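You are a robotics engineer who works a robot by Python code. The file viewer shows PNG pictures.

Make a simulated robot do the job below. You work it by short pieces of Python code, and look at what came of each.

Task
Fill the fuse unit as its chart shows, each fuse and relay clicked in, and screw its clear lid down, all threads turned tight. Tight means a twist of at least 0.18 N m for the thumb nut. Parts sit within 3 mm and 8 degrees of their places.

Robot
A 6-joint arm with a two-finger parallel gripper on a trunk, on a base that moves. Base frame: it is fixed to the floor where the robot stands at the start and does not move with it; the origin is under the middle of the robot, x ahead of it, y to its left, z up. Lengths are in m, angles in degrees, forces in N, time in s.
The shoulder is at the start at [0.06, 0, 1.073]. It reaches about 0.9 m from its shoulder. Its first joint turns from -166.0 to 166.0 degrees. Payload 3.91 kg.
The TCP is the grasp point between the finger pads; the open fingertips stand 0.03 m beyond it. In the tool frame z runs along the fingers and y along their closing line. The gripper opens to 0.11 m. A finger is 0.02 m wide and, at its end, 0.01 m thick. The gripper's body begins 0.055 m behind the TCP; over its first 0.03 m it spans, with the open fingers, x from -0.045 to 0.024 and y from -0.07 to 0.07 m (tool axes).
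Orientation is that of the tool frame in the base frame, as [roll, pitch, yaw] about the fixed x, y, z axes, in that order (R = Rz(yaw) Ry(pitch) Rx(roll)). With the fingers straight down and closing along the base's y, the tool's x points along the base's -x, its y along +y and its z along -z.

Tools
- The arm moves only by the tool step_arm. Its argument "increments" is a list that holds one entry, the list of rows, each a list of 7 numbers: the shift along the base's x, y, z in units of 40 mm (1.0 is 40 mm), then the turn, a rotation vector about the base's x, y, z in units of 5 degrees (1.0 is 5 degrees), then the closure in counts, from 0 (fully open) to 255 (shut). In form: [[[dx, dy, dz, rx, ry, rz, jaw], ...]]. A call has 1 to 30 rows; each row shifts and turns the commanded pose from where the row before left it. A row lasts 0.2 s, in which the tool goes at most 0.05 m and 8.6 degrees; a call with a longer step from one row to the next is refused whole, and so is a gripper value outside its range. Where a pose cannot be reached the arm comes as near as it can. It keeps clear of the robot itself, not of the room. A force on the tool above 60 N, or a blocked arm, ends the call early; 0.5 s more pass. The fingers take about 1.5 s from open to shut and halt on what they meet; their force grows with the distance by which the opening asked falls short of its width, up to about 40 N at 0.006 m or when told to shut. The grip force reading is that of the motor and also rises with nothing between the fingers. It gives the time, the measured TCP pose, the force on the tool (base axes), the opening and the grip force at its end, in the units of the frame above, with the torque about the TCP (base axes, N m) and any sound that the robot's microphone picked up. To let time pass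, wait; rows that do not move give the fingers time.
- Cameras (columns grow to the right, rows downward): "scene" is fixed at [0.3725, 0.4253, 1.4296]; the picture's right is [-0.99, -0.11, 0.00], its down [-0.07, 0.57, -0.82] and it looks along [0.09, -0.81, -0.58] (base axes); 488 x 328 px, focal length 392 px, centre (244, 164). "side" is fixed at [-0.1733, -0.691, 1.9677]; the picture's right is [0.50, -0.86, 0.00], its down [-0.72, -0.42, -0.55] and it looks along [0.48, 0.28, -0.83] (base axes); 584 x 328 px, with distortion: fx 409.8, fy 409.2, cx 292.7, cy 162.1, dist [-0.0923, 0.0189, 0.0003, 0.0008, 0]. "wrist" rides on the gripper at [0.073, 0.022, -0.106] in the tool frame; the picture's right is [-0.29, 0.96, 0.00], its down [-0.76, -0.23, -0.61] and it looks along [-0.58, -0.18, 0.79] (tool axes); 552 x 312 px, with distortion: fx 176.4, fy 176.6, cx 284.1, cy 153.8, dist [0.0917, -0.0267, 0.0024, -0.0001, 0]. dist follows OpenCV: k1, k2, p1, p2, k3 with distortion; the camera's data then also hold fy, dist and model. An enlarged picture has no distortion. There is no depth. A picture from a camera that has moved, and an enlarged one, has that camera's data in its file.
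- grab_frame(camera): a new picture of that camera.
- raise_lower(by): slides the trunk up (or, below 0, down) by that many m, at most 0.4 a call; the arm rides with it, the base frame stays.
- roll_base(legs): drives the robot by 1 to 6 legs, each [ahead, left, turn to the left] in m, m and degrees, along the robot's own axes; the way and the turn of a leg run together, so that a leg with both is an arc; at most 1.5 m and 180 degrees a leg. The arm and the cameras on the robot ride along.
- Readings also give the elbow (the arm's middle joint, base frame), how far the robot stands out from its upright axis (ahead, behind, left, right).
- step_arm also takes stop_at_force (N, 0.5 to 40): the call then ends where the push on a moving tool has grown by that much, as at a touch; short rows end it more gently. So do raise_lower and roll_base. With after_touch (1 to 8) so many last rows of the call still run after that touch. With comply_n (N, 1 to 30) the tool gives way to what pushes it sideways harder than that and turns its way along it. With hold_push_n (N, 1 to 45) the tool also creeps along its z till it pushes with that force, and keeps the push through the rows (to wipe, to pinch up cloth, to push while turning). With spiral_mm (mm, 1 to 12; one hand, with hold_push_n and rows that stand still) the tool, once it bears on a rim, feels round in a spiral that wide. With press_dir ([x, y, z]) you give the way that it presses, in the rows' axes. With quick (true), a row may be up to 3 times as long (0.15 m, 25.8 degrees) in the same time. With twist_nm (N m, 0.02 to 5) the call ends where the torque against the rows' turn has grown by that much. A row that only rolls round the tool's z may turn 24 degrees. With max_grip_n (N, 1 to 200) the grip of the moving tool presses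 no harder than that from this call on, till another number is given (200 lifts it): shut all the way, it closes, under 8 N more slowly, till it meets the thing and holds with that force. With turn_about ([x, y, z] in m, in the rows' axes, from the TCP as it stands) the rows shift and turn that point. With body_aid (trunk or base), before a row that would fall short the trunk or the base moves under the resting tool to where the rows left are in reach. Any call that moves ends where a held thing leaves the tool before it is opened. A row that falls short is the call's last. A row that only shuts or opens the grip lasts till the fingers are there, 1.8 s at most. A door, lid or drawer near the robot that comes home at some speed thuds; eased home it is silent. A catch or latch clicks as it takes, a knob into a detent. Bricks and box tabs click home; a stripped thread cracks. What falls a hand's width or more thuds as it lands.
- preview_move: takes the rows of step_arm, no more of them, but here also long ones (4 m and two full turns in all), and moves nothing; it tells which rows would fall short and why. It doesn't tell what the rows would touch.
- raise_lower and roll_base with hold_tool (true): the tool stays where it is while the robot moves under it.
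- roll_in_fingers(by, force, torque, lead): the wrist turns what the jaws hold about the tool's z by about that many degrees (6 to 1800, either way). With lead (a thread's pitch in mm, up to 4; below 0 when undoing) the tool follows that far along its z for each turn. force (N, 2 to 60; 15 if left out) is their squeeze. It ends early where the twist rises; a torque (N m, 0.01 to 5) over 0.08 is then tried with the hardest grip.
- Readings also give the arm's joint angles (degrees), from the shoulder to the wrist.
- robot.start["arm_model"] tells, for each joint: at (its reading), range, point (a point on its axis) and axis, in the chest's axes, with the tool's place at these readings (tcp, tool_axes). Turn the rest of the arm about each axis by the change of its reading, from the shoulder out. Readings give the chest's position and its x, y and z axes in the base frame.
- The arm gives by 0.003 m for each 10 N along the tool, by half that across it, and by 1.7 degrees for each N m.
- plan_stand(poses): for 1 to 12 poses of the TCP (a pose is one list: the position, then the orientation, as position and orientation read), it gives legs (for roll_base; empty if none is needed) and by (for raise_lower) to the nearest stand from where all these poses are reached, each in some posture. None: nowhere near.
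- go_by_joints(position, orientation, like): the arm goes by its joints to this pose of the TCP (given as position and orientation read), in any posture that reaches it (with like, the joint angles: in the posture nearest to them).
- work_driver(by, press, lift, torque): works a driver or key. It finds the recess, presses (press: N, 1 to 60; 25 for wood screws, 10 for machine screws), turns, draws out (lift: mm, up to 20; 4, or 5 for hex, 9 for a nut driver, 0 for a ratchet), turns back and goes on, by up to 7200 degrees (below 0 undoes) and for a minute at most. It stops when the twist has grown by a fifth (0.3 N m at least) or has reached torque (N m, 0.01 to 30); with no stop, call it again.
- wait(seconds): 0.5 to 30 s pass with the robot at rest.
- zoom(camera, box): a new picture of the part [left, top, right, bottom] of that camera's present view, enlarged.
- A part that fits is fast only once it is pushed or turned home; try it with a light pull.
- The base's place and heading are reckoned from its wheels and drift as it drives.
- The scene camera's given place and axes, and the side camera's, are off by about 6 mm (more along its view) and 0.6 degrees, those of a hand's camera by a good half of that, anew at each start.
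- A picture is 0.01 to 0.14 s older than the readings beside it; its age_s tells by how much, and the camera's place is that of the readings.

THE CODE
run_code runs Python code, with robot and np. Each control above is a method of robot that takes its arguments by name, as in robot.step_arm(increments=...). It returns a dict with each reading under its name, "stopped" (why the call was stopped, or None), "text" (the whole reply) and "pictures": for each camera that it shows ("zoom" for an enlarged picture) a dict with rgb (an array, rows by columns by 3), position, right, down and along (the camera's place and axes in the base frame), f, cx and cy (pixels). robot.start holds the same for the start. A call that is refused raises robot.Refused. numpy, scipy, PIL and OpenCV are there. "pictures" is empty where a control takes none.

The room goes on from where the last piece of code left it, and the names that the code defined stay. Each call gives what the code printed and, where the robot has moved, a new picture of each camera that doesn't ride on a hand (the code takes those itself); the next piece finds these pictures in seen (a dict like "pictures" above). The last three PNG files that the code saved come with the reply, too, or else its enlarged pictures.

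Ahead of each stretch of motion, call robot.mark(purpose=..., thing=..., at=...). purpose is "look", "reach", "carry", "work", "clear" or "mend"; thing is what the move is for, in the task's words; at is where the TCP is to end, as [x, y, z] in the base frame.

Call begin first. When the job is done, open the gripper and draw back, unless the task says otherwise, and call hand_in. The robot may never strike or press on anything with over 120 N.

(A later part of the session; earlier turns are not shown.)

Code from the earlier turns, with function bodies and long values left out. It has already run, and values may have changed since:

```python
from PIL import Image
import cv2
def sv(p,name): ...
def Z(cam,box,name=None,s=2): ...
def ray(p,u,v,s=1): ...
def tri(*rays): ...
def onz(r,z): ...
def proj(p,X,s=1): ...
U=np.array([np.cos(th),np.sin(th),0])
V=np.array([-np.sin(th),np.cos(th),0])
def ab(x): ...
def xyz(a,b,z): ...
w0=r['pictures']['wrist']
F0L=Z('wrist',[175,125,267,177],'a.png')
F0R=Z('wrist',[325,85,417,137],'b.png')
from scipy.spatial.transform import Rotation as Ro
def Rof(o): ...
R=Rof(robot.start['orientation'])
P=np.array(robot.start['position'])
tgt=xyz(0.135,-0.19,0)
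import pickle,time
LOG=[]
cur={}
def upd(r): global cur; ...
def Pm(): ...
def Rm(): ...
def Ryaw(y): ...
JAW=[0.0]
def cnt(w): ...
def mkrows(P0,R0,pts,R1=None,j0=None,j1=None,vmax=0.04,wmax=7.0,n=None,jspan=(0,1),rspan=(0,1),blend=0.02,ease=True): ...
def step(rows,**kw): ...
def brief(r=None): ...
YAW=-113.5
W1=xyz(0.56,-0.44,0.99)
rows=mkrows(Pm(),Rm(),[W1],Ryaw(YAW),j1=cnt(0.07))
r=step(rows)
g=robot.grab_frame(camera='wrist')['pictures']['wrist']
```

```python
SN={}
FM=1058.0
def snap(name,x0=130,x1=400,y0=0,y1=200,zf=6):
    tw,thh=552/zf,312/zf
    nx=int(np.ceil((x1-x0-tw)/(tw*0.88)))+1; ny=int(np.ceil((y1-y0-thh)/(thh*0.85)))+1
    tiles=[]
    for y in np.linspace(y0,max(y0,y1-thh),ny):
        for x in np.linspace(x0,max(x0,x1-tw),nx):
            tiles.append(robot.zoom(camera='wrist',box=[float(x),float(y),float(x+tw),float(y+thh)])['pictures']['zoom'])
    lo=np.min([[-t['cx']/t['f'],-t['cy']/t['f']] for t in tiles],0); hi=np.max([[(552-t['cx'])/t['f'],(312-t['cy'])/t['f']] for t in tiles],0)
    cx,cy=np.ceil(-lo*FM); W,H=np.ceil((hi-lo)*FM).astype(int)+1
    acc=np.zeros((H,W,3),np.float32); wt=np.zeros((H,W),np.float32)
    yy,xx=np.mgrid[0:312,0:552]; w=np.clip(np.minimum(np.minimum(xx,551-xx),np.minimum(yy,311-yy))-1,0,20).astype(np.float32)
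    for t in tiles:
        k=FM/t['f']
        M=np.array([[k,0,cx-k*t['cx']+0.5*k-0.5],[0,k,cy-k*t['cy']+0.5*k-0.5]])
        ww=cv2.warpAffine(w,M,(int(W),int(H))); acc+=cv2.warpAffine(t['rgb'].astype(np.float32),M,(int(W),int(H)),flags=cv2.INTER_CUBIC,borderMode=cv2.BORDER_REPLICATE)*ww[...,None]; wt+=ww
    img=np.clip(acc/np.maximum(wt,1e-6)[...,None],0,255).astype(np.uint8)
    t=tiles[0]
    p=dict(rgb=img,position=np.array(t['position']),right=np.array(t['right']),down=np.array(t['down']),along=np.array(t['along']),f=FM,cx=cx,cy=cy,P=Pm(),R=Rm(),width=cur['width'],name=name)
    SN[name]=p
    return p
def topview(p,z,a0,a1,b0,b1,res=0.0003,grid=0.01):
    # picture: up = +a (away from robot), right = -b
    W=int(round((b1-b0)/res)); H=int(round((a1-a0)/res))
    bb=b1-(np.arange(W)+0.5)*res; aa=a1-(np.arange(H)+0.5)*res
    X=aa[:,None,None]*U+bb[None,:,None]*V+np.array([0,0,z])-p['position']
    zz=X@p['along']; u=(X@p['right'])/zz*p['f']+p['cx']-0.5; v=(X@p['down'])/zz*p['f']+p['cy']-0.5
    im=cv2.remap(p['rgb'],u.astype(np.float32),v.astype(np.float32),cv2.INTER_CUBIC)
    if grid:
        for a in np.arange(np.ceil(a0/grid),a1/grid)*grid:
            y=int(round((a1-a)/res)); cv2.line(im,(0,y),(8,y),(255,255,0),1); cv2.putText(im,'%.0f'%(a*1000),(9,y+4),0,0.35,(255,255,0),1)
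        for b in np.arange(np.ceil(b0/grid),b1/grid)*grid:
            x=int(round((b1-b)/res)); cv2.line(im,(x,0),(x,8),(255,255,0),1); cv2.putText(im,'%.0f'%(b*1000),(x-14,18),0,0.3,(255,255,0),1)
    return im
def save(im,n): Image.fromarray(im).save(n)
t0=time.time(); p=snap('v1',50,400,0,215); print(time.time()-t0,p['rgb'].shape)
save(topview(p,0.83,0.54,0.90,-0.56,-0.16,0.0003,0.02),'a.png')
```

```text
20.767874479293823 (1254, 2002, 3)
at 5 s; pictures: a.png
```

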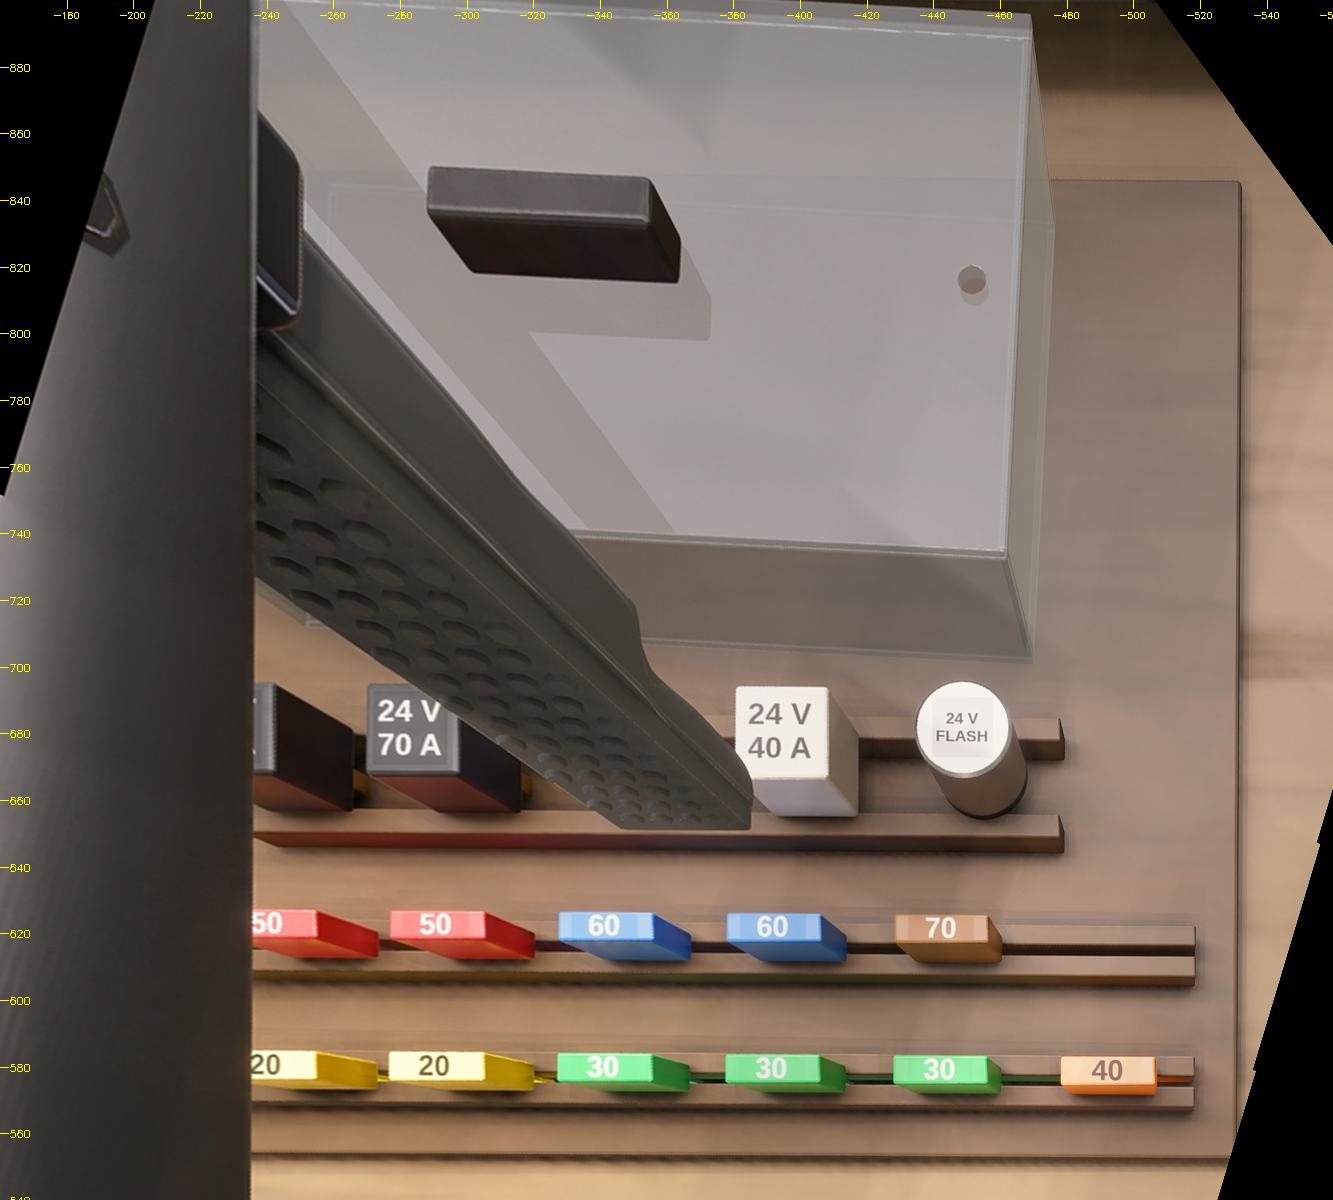

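```python
Pc=W1.copy(); Rc=Ryaw(YAW)
W2=xyz(0.645,-0.305,0.93)
r=step(mkrows(Pm(),Rm(),[W2],Ryaw(YAW),j1=cnt(0.05))); brief(); print(r['joint angles'])
p=snap('v2',110,400,0,200)
print(Rm().T@(p['position']-Pm()), Rm().T@p['right'],Rm().T@p['down'],Rm().T@p['along'])
save(topview(p,0.83,0.54,0.90,-0.52,-0.12,0.0003,0.02),'a.png')
```

```text
t 6.8 ab [ 0.644  -0.3048  0.93  ] ori [-179.9, -0.1, -113.5] F [-0.4, 0.0, 1.4] M [0.01, -0.02, -0.03] w 0.0504 gf 0.1 stop None {}
[39.3, 42.3, 0.0, 85.0, -0.1, 52.5, -106.4]
[ 0.0718  0.0229 -0.1052] [-0.2873  0.9579  0.0001] [-0.7601 -0.228  -0.6084] [-0.5828 -0.1748  0.7936]
at 7 s; pictures: scene, side, a.png
```

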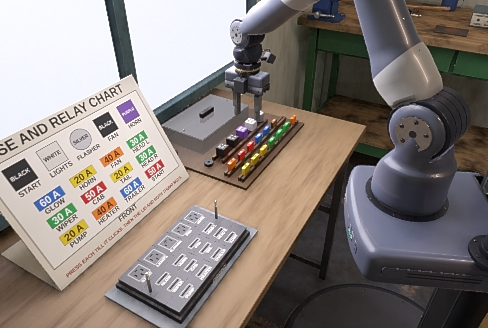

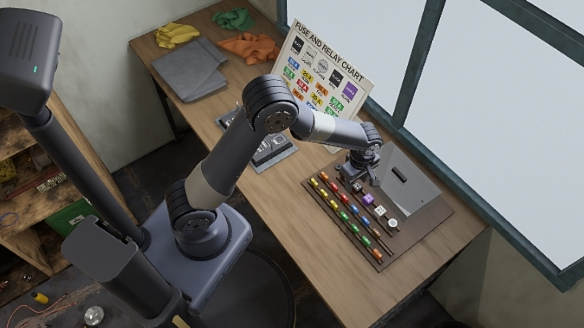

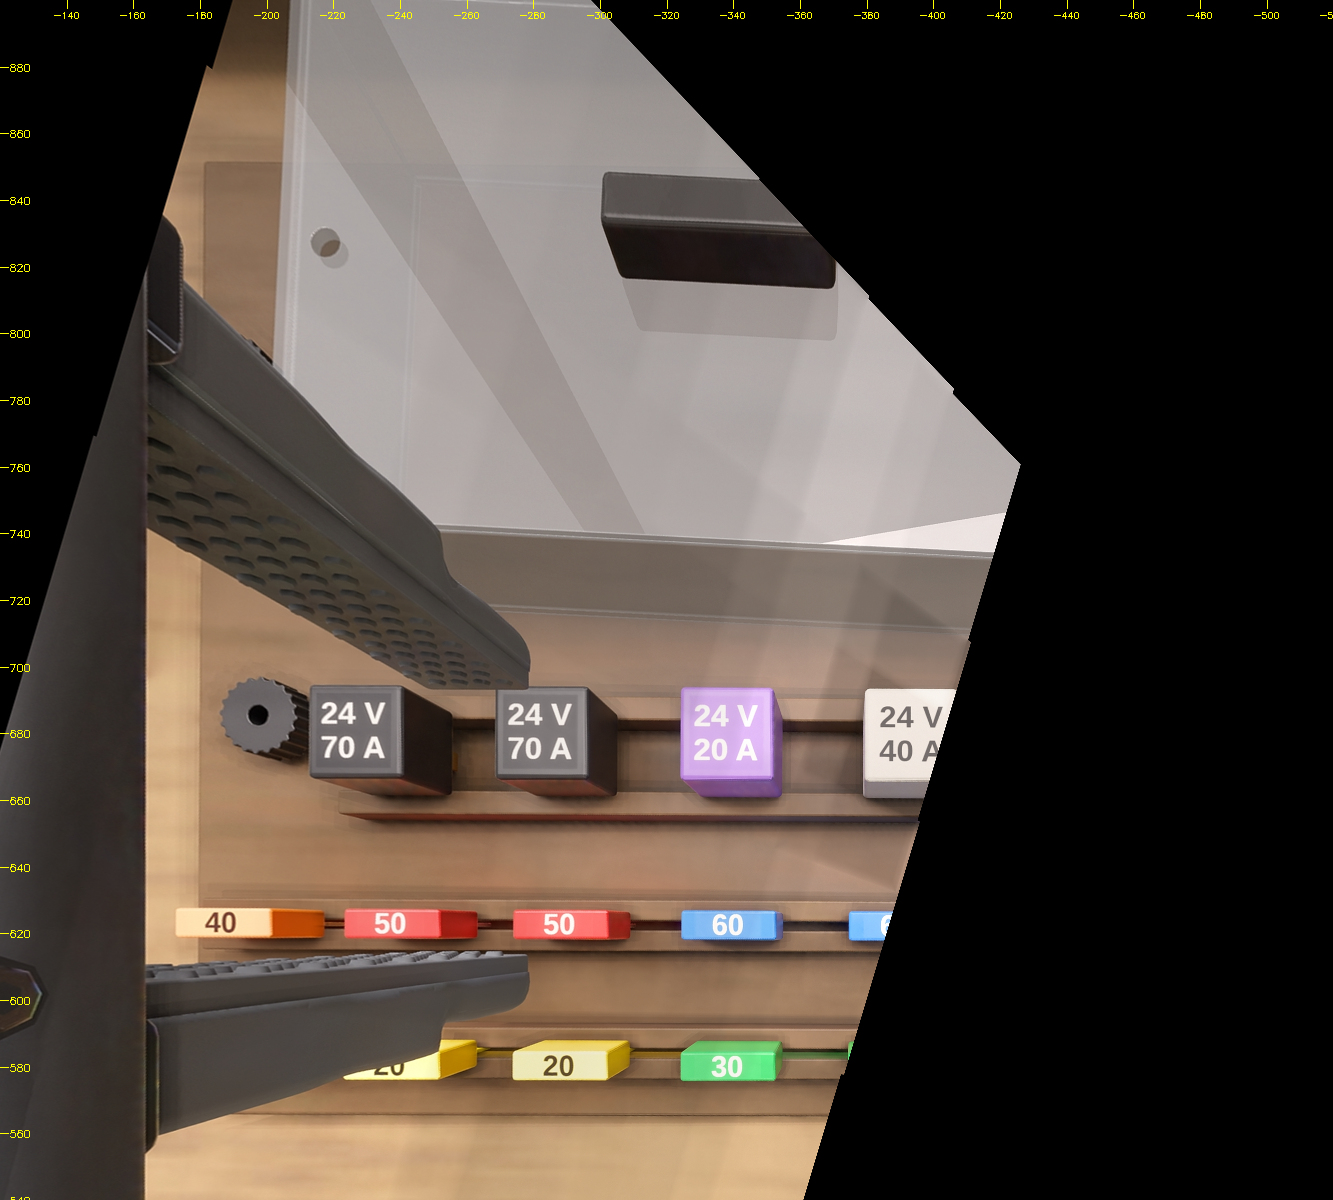

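```python
W3=xyz(0.680,-0.231,0.885)
r=step(mkrows(W2,Ryaw(YAW),[W3],None,j1=cnt(0.042))); brief(); print(r['joint angles'])
p=snap('v3',150,400,0,200)
print(Rm().T@(p['position']-Pm()), Rm().T@p['right'],Rm().T@p['down'],Rm().T@p['along'])
save(topview(p,0.83,0.56,0.84,-0.36,-0.12,0.00025,0.02),'a.png')
save(p['rgb'],'b.png'); print(p['rgb'].shape,p['cx'],p['cy'])
```

```text
t 9.1 ab [ 0.679  -0.2298  0.8855] ori [179.9, -0.3, -113.5] F [0.2, 0.4, 1.2] M [-0.04, 0.01, 0.02] w 0.0416 gf 0.0 stop None {}
[29.7, 49.4, 0.0, 81.1, -0.3, 49.6, -96.6]
[ 0.0726  0.023  -0.1043] [-0.2909  0.9568 -0.0016] [-0.7597 -0.232  -0.6075] [-0.5815 -0.1754  0.7944]
(1165, 1463, 3) 782.0 891.0
at 9 s; pictures: scene, side, a.png, b.png
```

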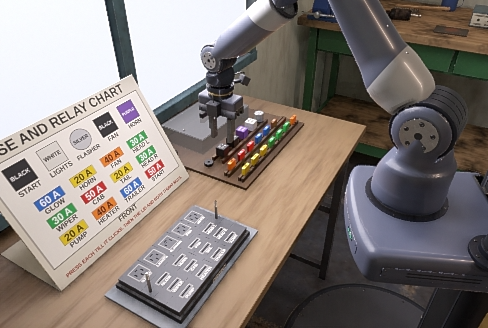

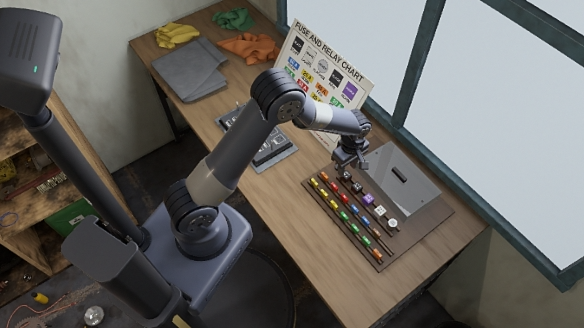

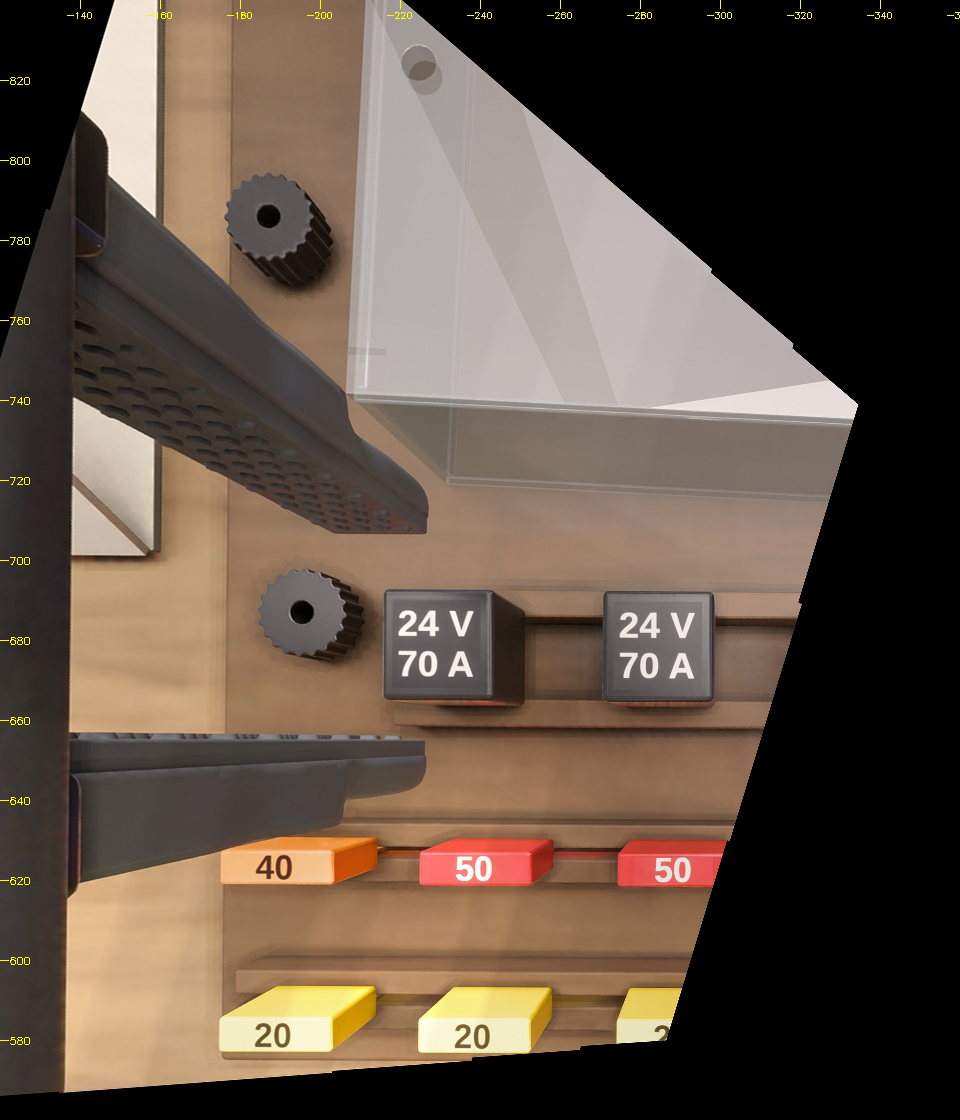

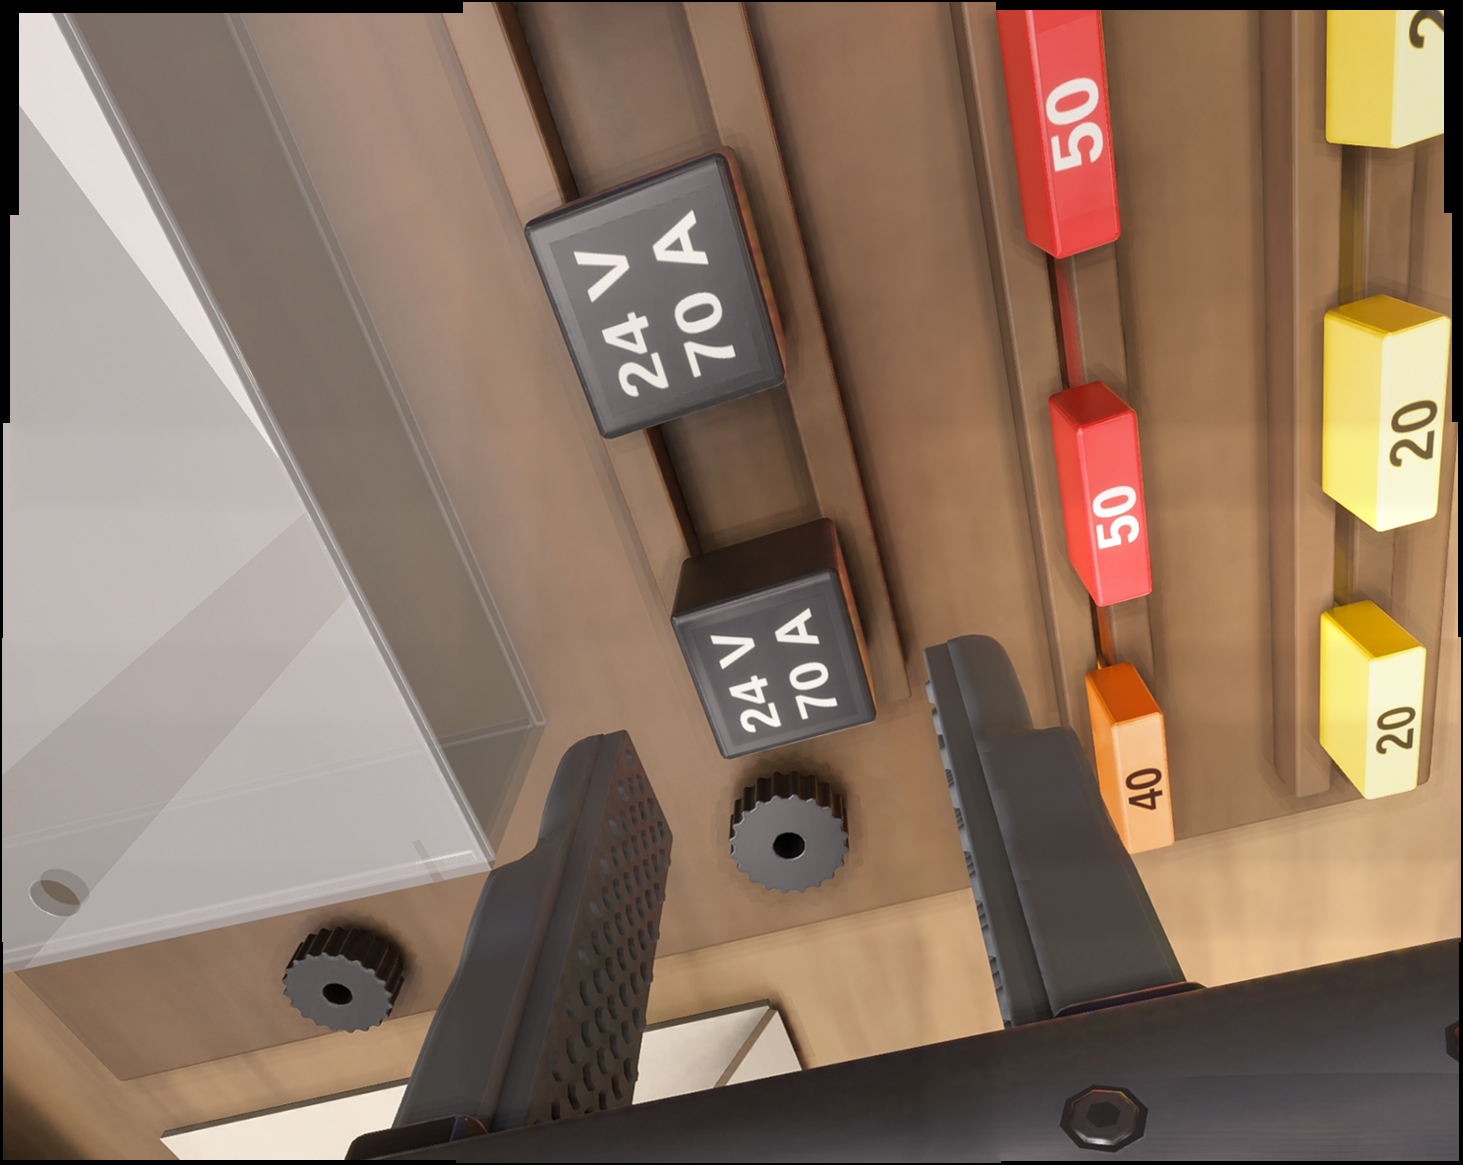

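```python
from scipy.optimize import least_squares
def patch(p,c,ha,hb,res=0.0001):
    return topview(p,c[2],c[0]-ha,c[0]+ha,c[1]-hb,c[1]+hb,res,0)
def gray(im):
    return cv2.GaussianBlur(im.astype(np.float32).min(2),(0,0),1.5)
def match(ref,p,c,ha,hb,sr=0.006,res=0.0001):
    im=gray(patch(p,c,ha+sr,hb+sr,res)); m=cv2.matchTemplate(im,ref,cv2.TM_CCOEFF_NORMED)
    y,x=np.unravel_index(m.argmax(),m.shape); q=m[y,x]
    if not(0<y<m.shape[0]-1 and 0<x<m.shape[1]-1): return None,0
    dx=0.5*(m[y,x-1]-m[y,x+1])/(m[y,x-1]-2*q+m[y,x+1]); dy=0.5*(m[y-1,x]-m[y+1,x])/(m[y-1,x]-2*q+m[y+1,x])
    return np.array([c[0]+sr-(y+dy)*res,c[1]+sr-(x+dx)*res,c[2]]),q
OBS={}  # name -> {view:(u,v)}
def addfeat(name,refv,c,views,ha,hb,thr=0.85):
    c=np.array(c); ref=gray(patch(SN[refv],c,ha,hb)); o={refv:proj(SN[refv],xyz(*c))}
    for v in views:
        if v==refv: continue
        c2,q=match(ref,SN[v],c,ha,hb)
        if q>thr: o[v]=proj(SN[v],xyz(*c2))
    OBS[name]=o; return o
vs=['v1','v2','v3']
for n,rv,c in [('k1t','v3',(0.684,-0.229,0.831)),('k1b','v3',(0.674,-0.229,0.831)),('k2t','v3',(0.6838,-0.284,0.831)),('k2b','v3',(0.6737,-0.284,0.831)),('wht','v1',(0.686,-0.394,0.831)),('whb','v1',(0.676,-0.394,0.831)),
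   ('o1','v3',(0.6233,-0.1885,0.827)),('r1','v3',(0.623,-0.2385,0.827)),('r2','v3',(0.6228,-0.288,0.827)),('b1','v2',(0.6226,-0.3385,0.827)),('y2','v3',(0.581,-0.238,0.827)),('y3','v2',(0.5805,-0.2875,0.827)),('g1','v2',(0.5803,-0.338,0.827))]:
    c=np.array(c); X=onz(ray(SN[rv],*proj(SN[rv],xyz(c[0],c[1],0.83))),c[2])
    o=addfeat(n,rv,ab(X),vs,0.0037,0.0065,0.8)
    if len(o)>1:
        x,e=tri(*[ray(SN[v],*uv) for v,uv in o.items()]); print(n,list(o),ab(x),np.round(np.array(e)*1000,2))
def cam_corr(p,rv,t=np.zeros(3),src='cam'):
    C=np.stack([p['right'],p['down'],p['along']],1)
    u_,_,vt=np.linalg.svd(C); C=u_@vt
    C2=C@Ro.from_rotvec(rv).as_matrix()
    q=dict(p); q['right'],q['down'],q['along']=C2.T; q['position']=p['position']+C@t
    return q
def BA(OBS,views,sp=0.0004,sr=np.radians(0.1),fixrv=None):
    names=[n for n,o in OBS.items() if sum(v in views for v in o)>1]
    X0=np.array([tri(*[ray(SN[v],*uv) for v,uv in OBS[n].items() if v in views])[0] for n in names])
    nv=len(views)
    def f(x):
        rv=x[:3]; res=list(rv/np.radians(0.5))
        cams={}
        for i,v in enumerate(views):
            d=x[3+6*i:9+6*i]; cams[v]=cam_corr(SN[v],rv+d[:3],d[3:]); res+=list(d[:3]/sr)+list(d[3:]/sp)
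        X=x[3+6*nv:].reshape(-1,3)
        for n,Xi in zip(names,X):
            for v,uv in OBS[n].items():
                if v in views: res+=list((proj(cams[v],Xi)-uv)/0.3)
        return np.array(res)
    s=least_squares(f,np.r_[np.zeros(3+6*nv),X0.ravel()],x_scale=1e-3)
    return s,names
for sp,sr in [(1e-6,1e-6),(0.0004,np.radians(0.1))]:
    s,names=BA(OBS,vs,sp,sr); print('cost',s.cost,'rv',np.degrees(s.x[:3]),'rms px',np.sqrt(np.mean(s.fun[21:]**2))*0.3)
    for i in range(3): print(np.degrees(s.x[3+6*i:6+6*i]),s.x[6+6*i:9+6*i]*1000)
    for n,X in zip(names,s.x[21:].reshape(-1,3)): print(n,ab(X))
```

```text
k1t ['v3', 'v2'] [ 0.6821 -0.2343  0.8415] [0.17 0.17]
k1b ['v3', 'v2'] [ 0.6728 -0.2341  0.8411] [0.05 0.05]
k2t ['v3', 'v1', 'v2'] [ 0.6844 -0.2844  0.8332] [1.14 1.3  1.07]
k2b ['v3', 'v1', 'v2'] [ 0.6744 -0.2844  0.8333] [1.05 1.29 1.04]
wht ['v1', 'v2'] [ 0.6856 -0.3937  0.8296] [0.51 0.51]
whb ['v1', 'v2'] [ 0.6755 -0.3937  0.8297] [0.54 0.54]
o1 ['v3', 'v2'] [ 0.6237 -0.191   0.8344] [0.65 0.65]
r1 ['v3', 'v2'] [ 0.6234 -0.2395  0.8332] [0.33 0.33]
r2 ['v3', 'v1', 'v2'] [ 0.6231 -0.2879  0.8284] [0.62 1.14 0.92]
b1 ['v2', 'v1'] [ 0.6232 -0.3381  0.8256] [0.73 0.73]
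y3 ['v2', 'v1'] [ 0.5805 -0.2868  0.8269] [0.82 0.82]
g1 ['v2', 'v1'] [ 0.5802 -0.3378  0.8264] [0.79 0.79]
cost 509.82233486365635 rv [ 0.497  -1.4741 -3.4905] rms px 1.2653931485831986
[-0. -0. -0.] [-0.0001  0.0002 -0.    ]
[0. 0. 0.] [ 0.0003 -0.0005  0.    ]
[-0. -0. -0.] [-0.0002  0.0003  0.    ]
k1t [ 0.6876 -0.2371  0.8414]
k1b [ 0.6784 -0.2372  0.8405]
k2t [ 0.6906 -0.2875  0.8371]
k2b [ 0.6808 -0.2878  0.8365]
wht [ 0.6956 -0.396   0.836 ]
whb [ 0.6856 -0.3964  0.8355]
o1 [ 0.6285 -0.1959  0.8298]
r1 [ 0.6298 -0.2445  0.8301]
r2 [ 0.6308 -0.2929  0.8283]
b1 [ 0.6323 -0.343   0.8268]
y3 [ 0.5881 -0.2929  0.8237]
g1 [ 0.5895 -0.3439  0.8248]
cost 7.555805735747013 rv [ 0.3197  0.323  -0.266 ] rms px 0.055552223736313695
[-0.0631  0.0111 -0.0245] [ 0.0302  0.2388 -0.1807]
[ 0.1314 -0.0154  0.0501] [ 0.0906 -0.7974  0.5355]
[-0.0556  0.0172 -0.0363] [-0.1161  0.5578 -0.3571]
k1t [ 0.683  -0.2295  0.8308]
k1b [ 0.6731 -0.2296  0.8308]
k2t [ 0.6833 -0.2843  0.831 ]
k2b [ 0.6732 -0.2844  0.8311]
wht [ 0.6835 -0.3945  0.831 ]
whb [ 0.6735 -0.3946  0.8311]
o1 [ 0.6212 -0.1861  0.8258]
r1 [ 0.6213 -0.2376  0.8262]
r2 [ 0.6215 -0.2884  0.8264]
b1 [ 0.6213 -0.3398  0.8264]
y3 [ 0.5785 -0.2887  0.8267]
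g1 [ 0.5786 -0.3396  0.8267]
at 9 s; pictures: none, as the robot has not moved
```

```python
def Cof(p):
    C=np.stack([p['right'],p['down'],p['along']],1); u_,_,vt=np.linalg.svd(C); return u_@vt
rel=[Ro.from_matrix(SN[v]['R'].T@Cof(SN[v])) for v in vs]+[Ro.from_matrix(Rof(robot.start['orientation']).T@Cof(w0))]
Cn=Ro.concatenate(rel).mean().as_matrix(); tn=np.array([0.0727,0.022,-0.1056]); print(Cn.T)
HE=dict(C=Cn@Ro.from_rotvec(np.radians([0,0,0])).as_matrix(),t=tn.copy())
def toolcam(p):
    q=dict(p); q['right'],q['down'],q['along']=HE['C'].T; q['position']=HE['t']; return q
def planeview(p,O,ex,ey,w,h,res):
    W=int(round(w/res));H=int(round(h/res))
    X=np.array(O)+((np.arange(W)+0.5)*res)[None,:,None]*np.array(ex)+((np.arange(H)+0.5)*res)[:,None,None]*np.array(ey)-p['position']
    zz=X@p['along']; u=(X@p['right'])/zz*p['f']+p['cx']-0.5; v=(X@p['down'])/zz*p['f']+p['cy']-0.5
    return cv2.remap(p['rgb'],u.astype(np.float32),v.astype(np.float32),cv2.INTER_CUBIC)
def gam(im,g=0.6): return (255*(im/255.)**g).astype(np.uint8)
ims=[]
for pl,pr,w in [(F0L,F0R,0.1099),(SN['v1'],SN['v1'],0.070),(SN['v2'],SN['v2'],0.050),(SN['v3'],SN['v3'],0.042)]:
    row=[]
    for p,sy in((pl,-1),(pr,1)):
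        im=gam(planeview(toolcam(p),[-0.02,sy*w/2-0.007,0.03],[1,0,0],[0,1,0],0.035,0.014,0.00005))
        for x in(200,600): cv2.line(im,(x,0),(x,280),(255,255,0),1)
        cv2.line(im,(0,140),(700,140),(255,255,0),1); row.append(im)
    ims.append(np.hstack(row))
save(np.vstack(ims),'a.png')
```

```text
[[-0.2893  0.9572  0.0004]
 [-0.7601 -0.2294 -0.608 ]
 [-0.5819 -0.1761  0.7939]]
at 9 s; pictures: a.png
```

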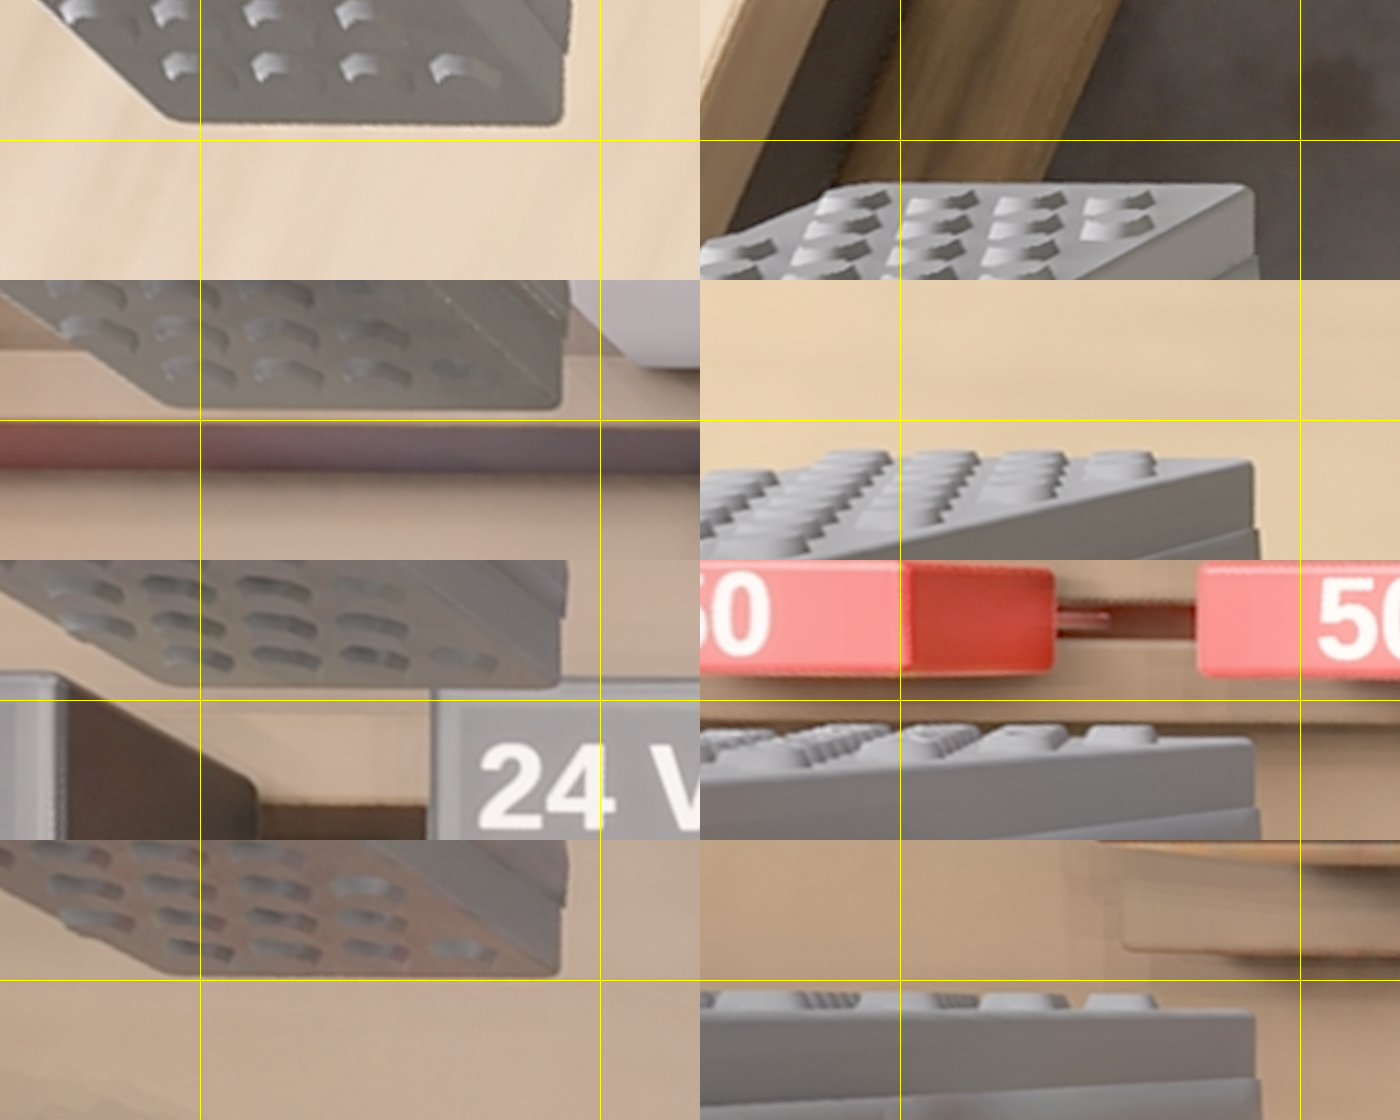

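```python
from scipy.ndimage import map_coordinates, gaussian_filter
def edgepts(p,A,B,n=25,sr=6,pol=0,sig=1.0,ch=None):
    """sub-pixel edge points near image segment A-B"""
    key='_g%s'%sig
    if key not in p: p[key]=np.stack([gaussian_filter(p['rgb'][...,i].astype(np.float32),sig) for i in range(3)])
    A=np.array(A,float);B=np.array(B,float); t=(B-A)/np.linalg.norm(B-A); nrm=np.array([-t[1],t[0]])
    s=np.arange(-sr,sr+0.01,0.25); out=[]
    for f in np.linspace(0,1,n):
        c=A+(B-A)*f; pr=np.zeros((3,len(s)))
        for dt in(-2,-1,0,1,2):
            q=c+t*dt+s[:,None]*nrm-0.5
            pr+=np.stack([map_coordinates(p[key][i],[q[:,1],q[:,0]],order=1) for i in range(3)])
        g=np.gradient(pr/5,axis=1)*4
        m=np.linalg.norm(g,axis=0) if pol==0 else pol*g.sum(0)/1.73
        m=gaussian_filter(m,2); i=m.argmax()
        if 0<i<len(s)-1 and m[i]>1.0:
            d=0.5*(m[i-1]-m[i+1])/(m[i-1]-2*m[i]+m[i+1]); out.append(c+nrm*(s[i]+d*0.25))
    return np.array(out)
ims=[]
for v in vs:
    p=SN[v]; q=toolcam(p); w={'v1':.07,'v2':.05,'v3':.0417}[v]
    c=proj(q,[0,0,0.0]).astype(int); 
    ims.append(gam(p['rgb'][c[1]-330:c[1]+230,c[0]-450:c[0]+550],0.55)); print(c-[450,330])
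save(np.vstack(ims),'a.png')
```

```text
[870 529]
[552 529]
[332 529]
at 9 s; pictures: a.png
```

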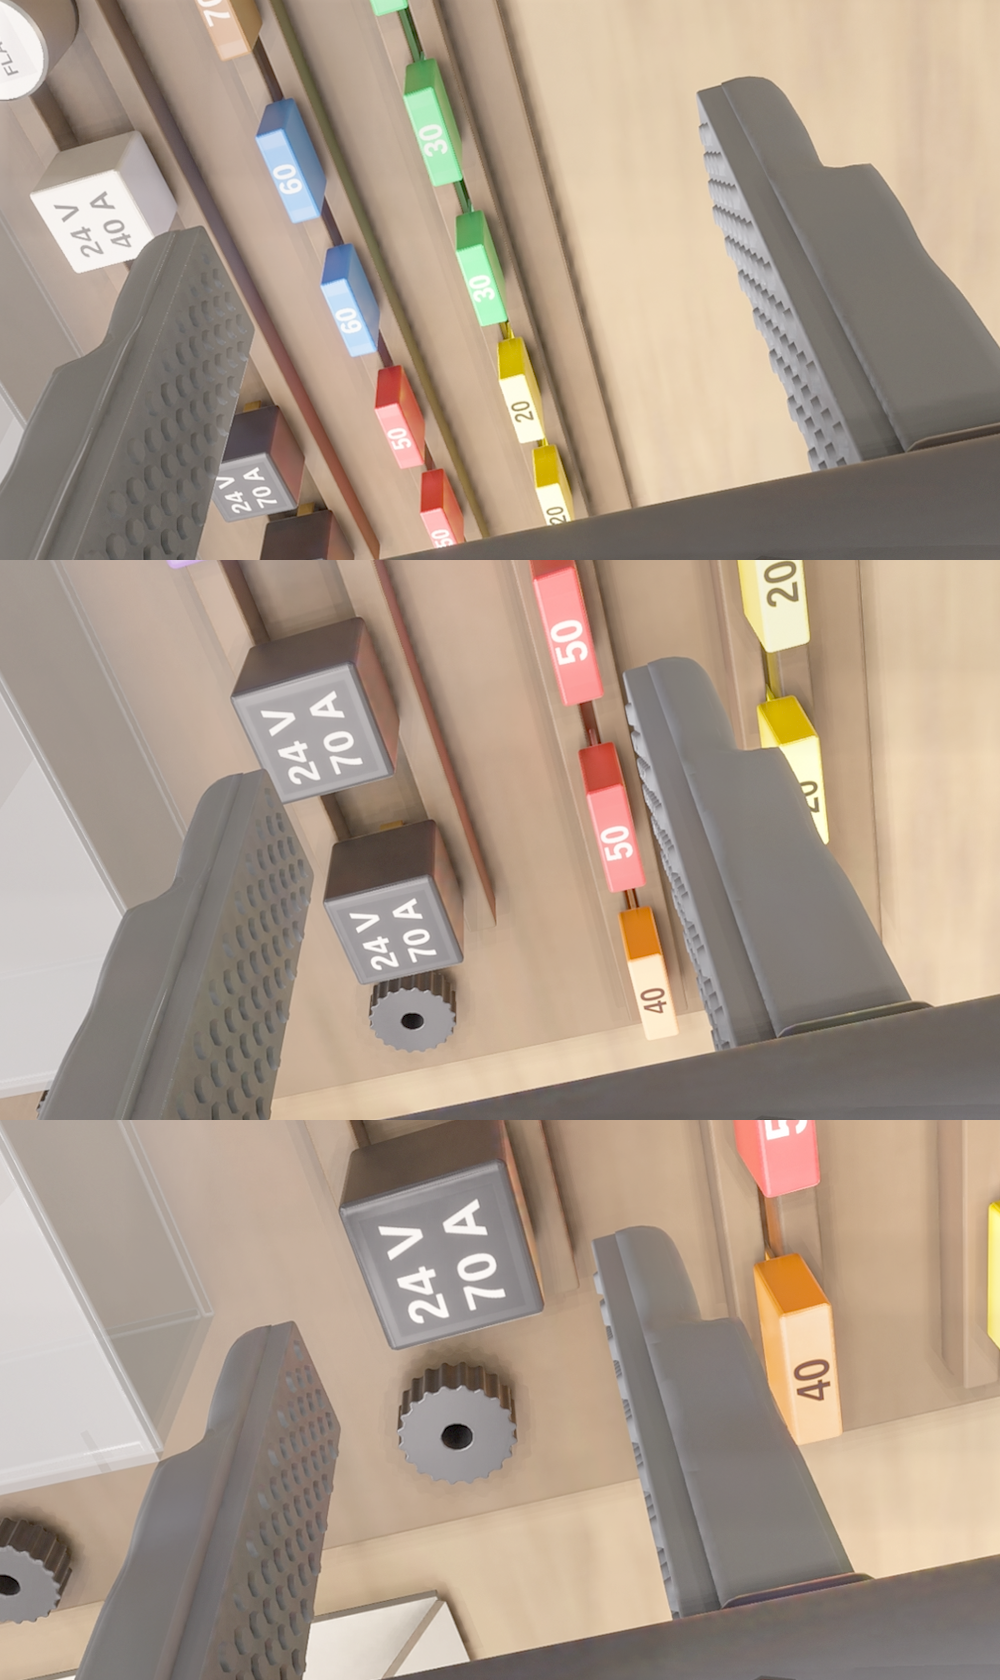

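```python
C0=Cn.copy(); 
def camT(p,C,t):
    q={k:p[k] for k in('f','cx','cy')}; q['right'],q['down'],q['along']=C.T; q['position']=t; return q
FV=[(F0L,F0R,0.1099),(SN['v1'],SN['v1'],0.070),(SN['v2'],SN['v2'],0.0502),(SN['v3'],SN['v3'],0.0418)]
def lines(k,w,d,hw):
    y=w/2+d; L=[]
    L.append(('Ltip',0,[-hw+.002,-y,.03],[hw-.002,-y,.03]))
    if k==0: L.append(('Rtip',1,[-hw+.002,y,.03],[hw-.002,y,.03]))
    L.append(('Lnear',0,[hw,-y-.001,.03],[hw,-y-.003,.03])); L.append(('Rnear',1,[hw,y+.001,.03],[hw,y+.003,.03]))
    zl=0.006 if k==0 else -0.025
    if k<3: L.append(('Rlong',1,[hw,y,.027],[hw,y,zl]))
    if k in(0,3): L.append(('Llong',0,[hw,-y,.027],[hw,-y,zl]))
    if k in(0,1): L.append(('Lfar',0,[-hw,-y,.027],[-hw,-y,0.012 if k==0 else -0.01]))
    return L
x=np.r_[0,0,0,tn+[0.001,-0.0006,0.0013],0.0009,0.0097,0,0,0,0]
pb=SN['v1']; qb=toolcam(pb)
body=edgepts(pb,(870+420,529+551),(870+990,529+437),30,10)
for it in range(3):
    C=C0@Ro.from_rotvec(x[:3]).as_matrix(); data=[]
    for k,(pl,pr,w) in enumerate(FV):
        for nm,s,A,B in lines(k,w+x[8+k],x[6],x[7]):
            p=(pl,pr)[s]; q=camT(p,C,x[3:6]); e=edgepts(p,proj(q,A),proj(q,B),5 if 'near' in nm else 20,6 if it==0 else 3)
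            data.append((k,nm,p,e))
    def f(x):
        C=C0@Ro.from_rotvec(x[:3]).as_matrix(); res=list(x[8:12]/0.0001)+list(x[:3]/0.01)
        for k,nm,p,e in data:
            if not len(e): continue
            _,s,A,B=[l for l in lines(k,FV[k][2]+x[8+k],x[6],x[7]) if l[0]==nm][0]
            q=camT(p,C,x[3:6]); a,b=proj(q,A),proj(q,B); t=(b-a)/np.linalg.norm(b-a)
            res+=list(((e-a)@np.array([-t[1],t[0]]))/(0.7 if 'near' in nm else 1.5))
        dirs=np.c_[(body-[pb['cx'],pb['cy']])/FM,np.ones(len(body))]@C.T; ang=np.arctan2(dirs[:,0],dirs[:,2])
        res+=list((ang-ang.mean())*FM/0.5)
        return np.array(res)
    s=least_squares(f,x,x_scale=1e-3,loss='soft_l1'); x=s.x
    print(np.degrees(x[:3]),x[3:]*1000,s.cost)
i=7
for k,nm,p,e in data:
    r_=s.fun[i:i+len(e)]*(0.7 if 'near' in nm else 1.5); i+=len(e); print(k,nm,len(e),np.round(np.median(r_),2),np.round(r_.std(),2),np.round(r_[:3].mean()-r_[-3:].mean(),2))
print(s.fun[i:].std()*.5); xf=x.copy()
print(np.sqrt(np.diag(np.linalg.inv(s.jac.T@s.jac)))[:8]*np.r_[[57.3]*3,[1000]*5])
```

```text
[ 0.4914 -0.0687 -0.3512] [  72.592    21.0308 -104.7411    0.8023    9.704    -0.0072   -0.0035    0.0948   -0.0714] 34.285132437881884
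[ 0.4388 -0.0469 -0.3362] [  72.7155   20.9974 -104.6771    0.8083    9.6908   -0.0065   -0.0088    0.1337   -0.0851] 16.703476100222474
[ 0.4667 -0.0576 -0.3418] [  72.6579   21.0107 -104.7315    0.8136    9.6941   -0.005    -0.0126    0.1352   -0.081 ] 17.155071368994033
0 Ltip 20 -0.37 0.05 0.13
0 Rtip 20 0.16 0.05 -0.09
0 Lnear 5 -0.01 0.03 -0.02
0 Rnear 5 -0.42 0.02 -0.02
0 Rlong 20 0.46 0.2 -0.57
0 Llong 19 -0.19 0.36 0.97
0 Lfar 20 0.26 0.16 0.43
1 Ltip 20 -0.05 0.06 0.13
1 Lnear 5 0.09 0.03 -0.04
1 Rnear 5 0.02 0.01 0.01
1 Rlong 20 -0.11 0.32 -0.96
1 Lfar 19 -0.22 0.73 0.32
2 Ltip 20 0.03 0.04 0.06
2 Lnear 5 -0.09 0.03 0.04
2 Rnear 5 0.24 0.03 0.03
2 Rlong 19 -0.25 0.6 0.66
3 Ltip 20 0.59 0.05 0.13
3 Lnear 5 0.08 0.01 -0.0
3 Rnear 5 0.08 0.04 0.01
3 Llong 19 0.6 0.71 -1.1
0.28330473112333476
[0.13   0.0492 0.0278 0.3745 0.1345 0.372  0.1149 0.0416]
at 9 s; pictures: none, as the robot has not moved
```

```python
rvfix=np.radians([0.42,-0.04,-0.335])
s=least_squares(lambda y:f(np.r_[rvfix,y]),xf[3:],x_scale=1e-3,loss='soft_l1'); print(s.x*1000,s.cost)
HE['C']=Cn@Ro.from_rotvec(rvfix).as_matrix(); HE['t']=s.x[:3].copy()
def prior_pose(p):
    if 'raw' not in p: p['raw']=(p['position'].copy(),Cof(p))
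    pos,C=p['raw']; R2=C@Cn.T; 
    R=Ro.from_matrix([R2,p['R']]).mean().as_matrix(); P=(pos-R@tn+p['P'])/2
    return P,R
def setpose(p,P,R):
    p['Pt'],p['Rt']=P,R; p['position']=P+R@HE['t']; p['right'],p['down'],p['along']=(R@HE['C']).T
for v in vs: setpose(SN[v],*prior_pose(SN[v]))
def BA2(OBS,views,sp=0.00035,sr=np.radians(0.08),extra=None,verbose=True):
    names=[n for n,o in OBS.items() if sum(v in views for v in o)>1]
    X0=np.array([tri(*[ray(SN[v],*uv) for v,uv in OBS[n].items() if v in views])[0] for n in names])
    nv=len(views); pri=[prior_pose(SN[v]) for v in views]
    idx=[np.array([j for j,n in enumerate(names) if v in OBS[n]],int) for v in views]
    uv=[np.array([OBS[names[j]][v] for j in ix]).reshape(-1,2) for v,ix in zip(views,idx)]
    def poses(x): return [(pri[i][0]+x[6*i+3:6*i+6],Ro.from_rotvec(x[6*i:6*i+3]).as_matrix()@pri[i][1]) for i in range(nv)]
    def f(x):
        d=x[:6*nv].reshape(-1,6); res=[(d[:,:3]/sr).ravel(),(d[:,3:]/sp).ravel()]; X=x[6*nv:].reshape(-1,3)
        for i,(P,R) in enumerate(poses(x)):
            c=(X[idx[i]]-P-R@HE['t'])@(R@HE['C']); p=SN[views[i]]
            res.append(((c[:,:2]/c[:,2:]*p['f']+[p['cx'],p['cy']]-uv[i])/0.25).ravel())
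        if extra: res.append(np.array(extra(dict(zip(names,X)))))
        return np.concatenate(res)
    s=least_squares(f,np.r_[np.zeros(6*nv),X0.ravel()],x_scale=1e-3,loss='soft_l1',f_scale=2)
    for v,(P,R) in zip(views,poses(s.x)): setpose(SN[v],P,R)
    n_=sum(len(i) for i in idx)*2
    if verbose:
        print('cost',s.cost,'rms px',np.sqrt(np.mean(s.fun[6*nv:6*nv+n_]**2))*.25,'max',np.abs(s.fun[6*nv:6*nv+n_]).max()*.25)
        for i,v in enumerate(views): print(v,np.degrees(s.x[6*i:6*i+3]),ab(s.x[6*i+3:6*i+6])*1000)
    return dict(zip(names,s.x[6*nv:].reshape(-1,3)))
MAP=BA2(OBS,vs)
def addpix(name,rv,a,b,z,ha,hb,views,thr=0.8,z0=0.83):
    # (a,b) read in the earlier uncalibrated top view at z0
    p=SN[rv]; q=dict(p); q['position']=p['raw'][0]; q['right'],q['down'],q['along']=p['raw'][1].T
    X=onz(ray(p,*proj(q,xyz(a,b,z0))),z); return addfeat(name,rv,ab(X),views,ha,hb,thr)
for a in [('pu','v2',0.680,-0.338,0.831,0.009,0.010),('nut1','v3',0.6872,-0.1952,0.802,0.005,0.005),('lidhL','v3',0.8245,-0.2245,0.845,0.006,0.006),('handle','v2',0.847,-0.3015,0.862,0.003,0.003),
          ('y1','v3',0.5813,-0.188,0.8265,0.0037,0.0065),('b2','v1',0.6222,-0.391,0.8265,0.0037,0.0065),('y2','v3',0.581,-0.238,0.8265,0.0037,0.0065)]:
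    print(a[0],list(addpix(*a,vs)))
MAP=BA2(OBS,vs)
for n,X in MAP.items(): print(n,ab(X))
save(topview(SN['v3'],0.831,0.57,0.71,-0.31,-0.16,0.00012,0.01),'a.png')
save(topview(SN['v1'],0.8265,0.56,0.71,-0.53,-0.22,0.0002,0.01),'b.png')
```

```text
[  72.7819   20.9973 -104.6911    0.8231    9.6939   -0.0041   -0.0138    0.1232   -0.0747] 17.247930184448144
cost 6.3135969841548985 rms px 0.03210989707925095 max 0.0898478220196921
v1 [ 0.0433 -0.0219  0.0276] [-0.0826  0.2117  0.2946]
v2 [-0.0105  0.0281  0.0048] [-0.3868 -0.2718 -0.9857]
v3 [-0.0066 -0.0065  0.0187] [0.4606 0.0653 0.3309]
pu ['v2']
nut1 ['v3', 'v2']
lidhL ['v3', 'v2']
handle ['v2', 'v1']
y1 ['v3']
b2 ['v1', 'v2']
y2 ['v3']
cost 15.025776143841124 rms px 0.1527803536126374 max 1.1660923327251567
v1 [-0.0003 -0.0541 -0.0067] [-0.2269  0.3309  0.2967]
v2 [0.0164 0.0338 0.029 ] [-0.2766 -0.3302 -0.9773]
v3 [0.0177 0.0237 0.0581] [0.534  0.0557 0.3265]
k1t [ 0.6861 -0.2303  0.8298]
k1b [ 0.6761 -0.2304  0.8298]
k2t [ 0.6862 -0.2852  0.8301]
k2b [ 0.6761 -0.2853  0.8301]
wht [ 0.6861 -0.3956  0.8304]
whb [ 0.6761 -0.3957  0.8304]
o1 [ 0.6243 -0.1871  0.8248]
r1 [ 0.6242 -0.2384  0.8251]
r2 [ 0.6243 -0.2892  0.8253]
b1 [ 0.624  -0.3407  0.8254]
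y3 [ 0.5813 -0.2894  0.8254]
g1 [ 0.5812 -0.3403  0.8255]
nut1 [ 0.6941 -0.1794  0.8034]
lidhL [ 0.814  -0.2306  0.8419]
handle [ 0.8151 -0.3142  0.8582]
b2 [ 0.6203 -0.3956  0.8363]
at 9 s; pictures: a.png, b.png
```

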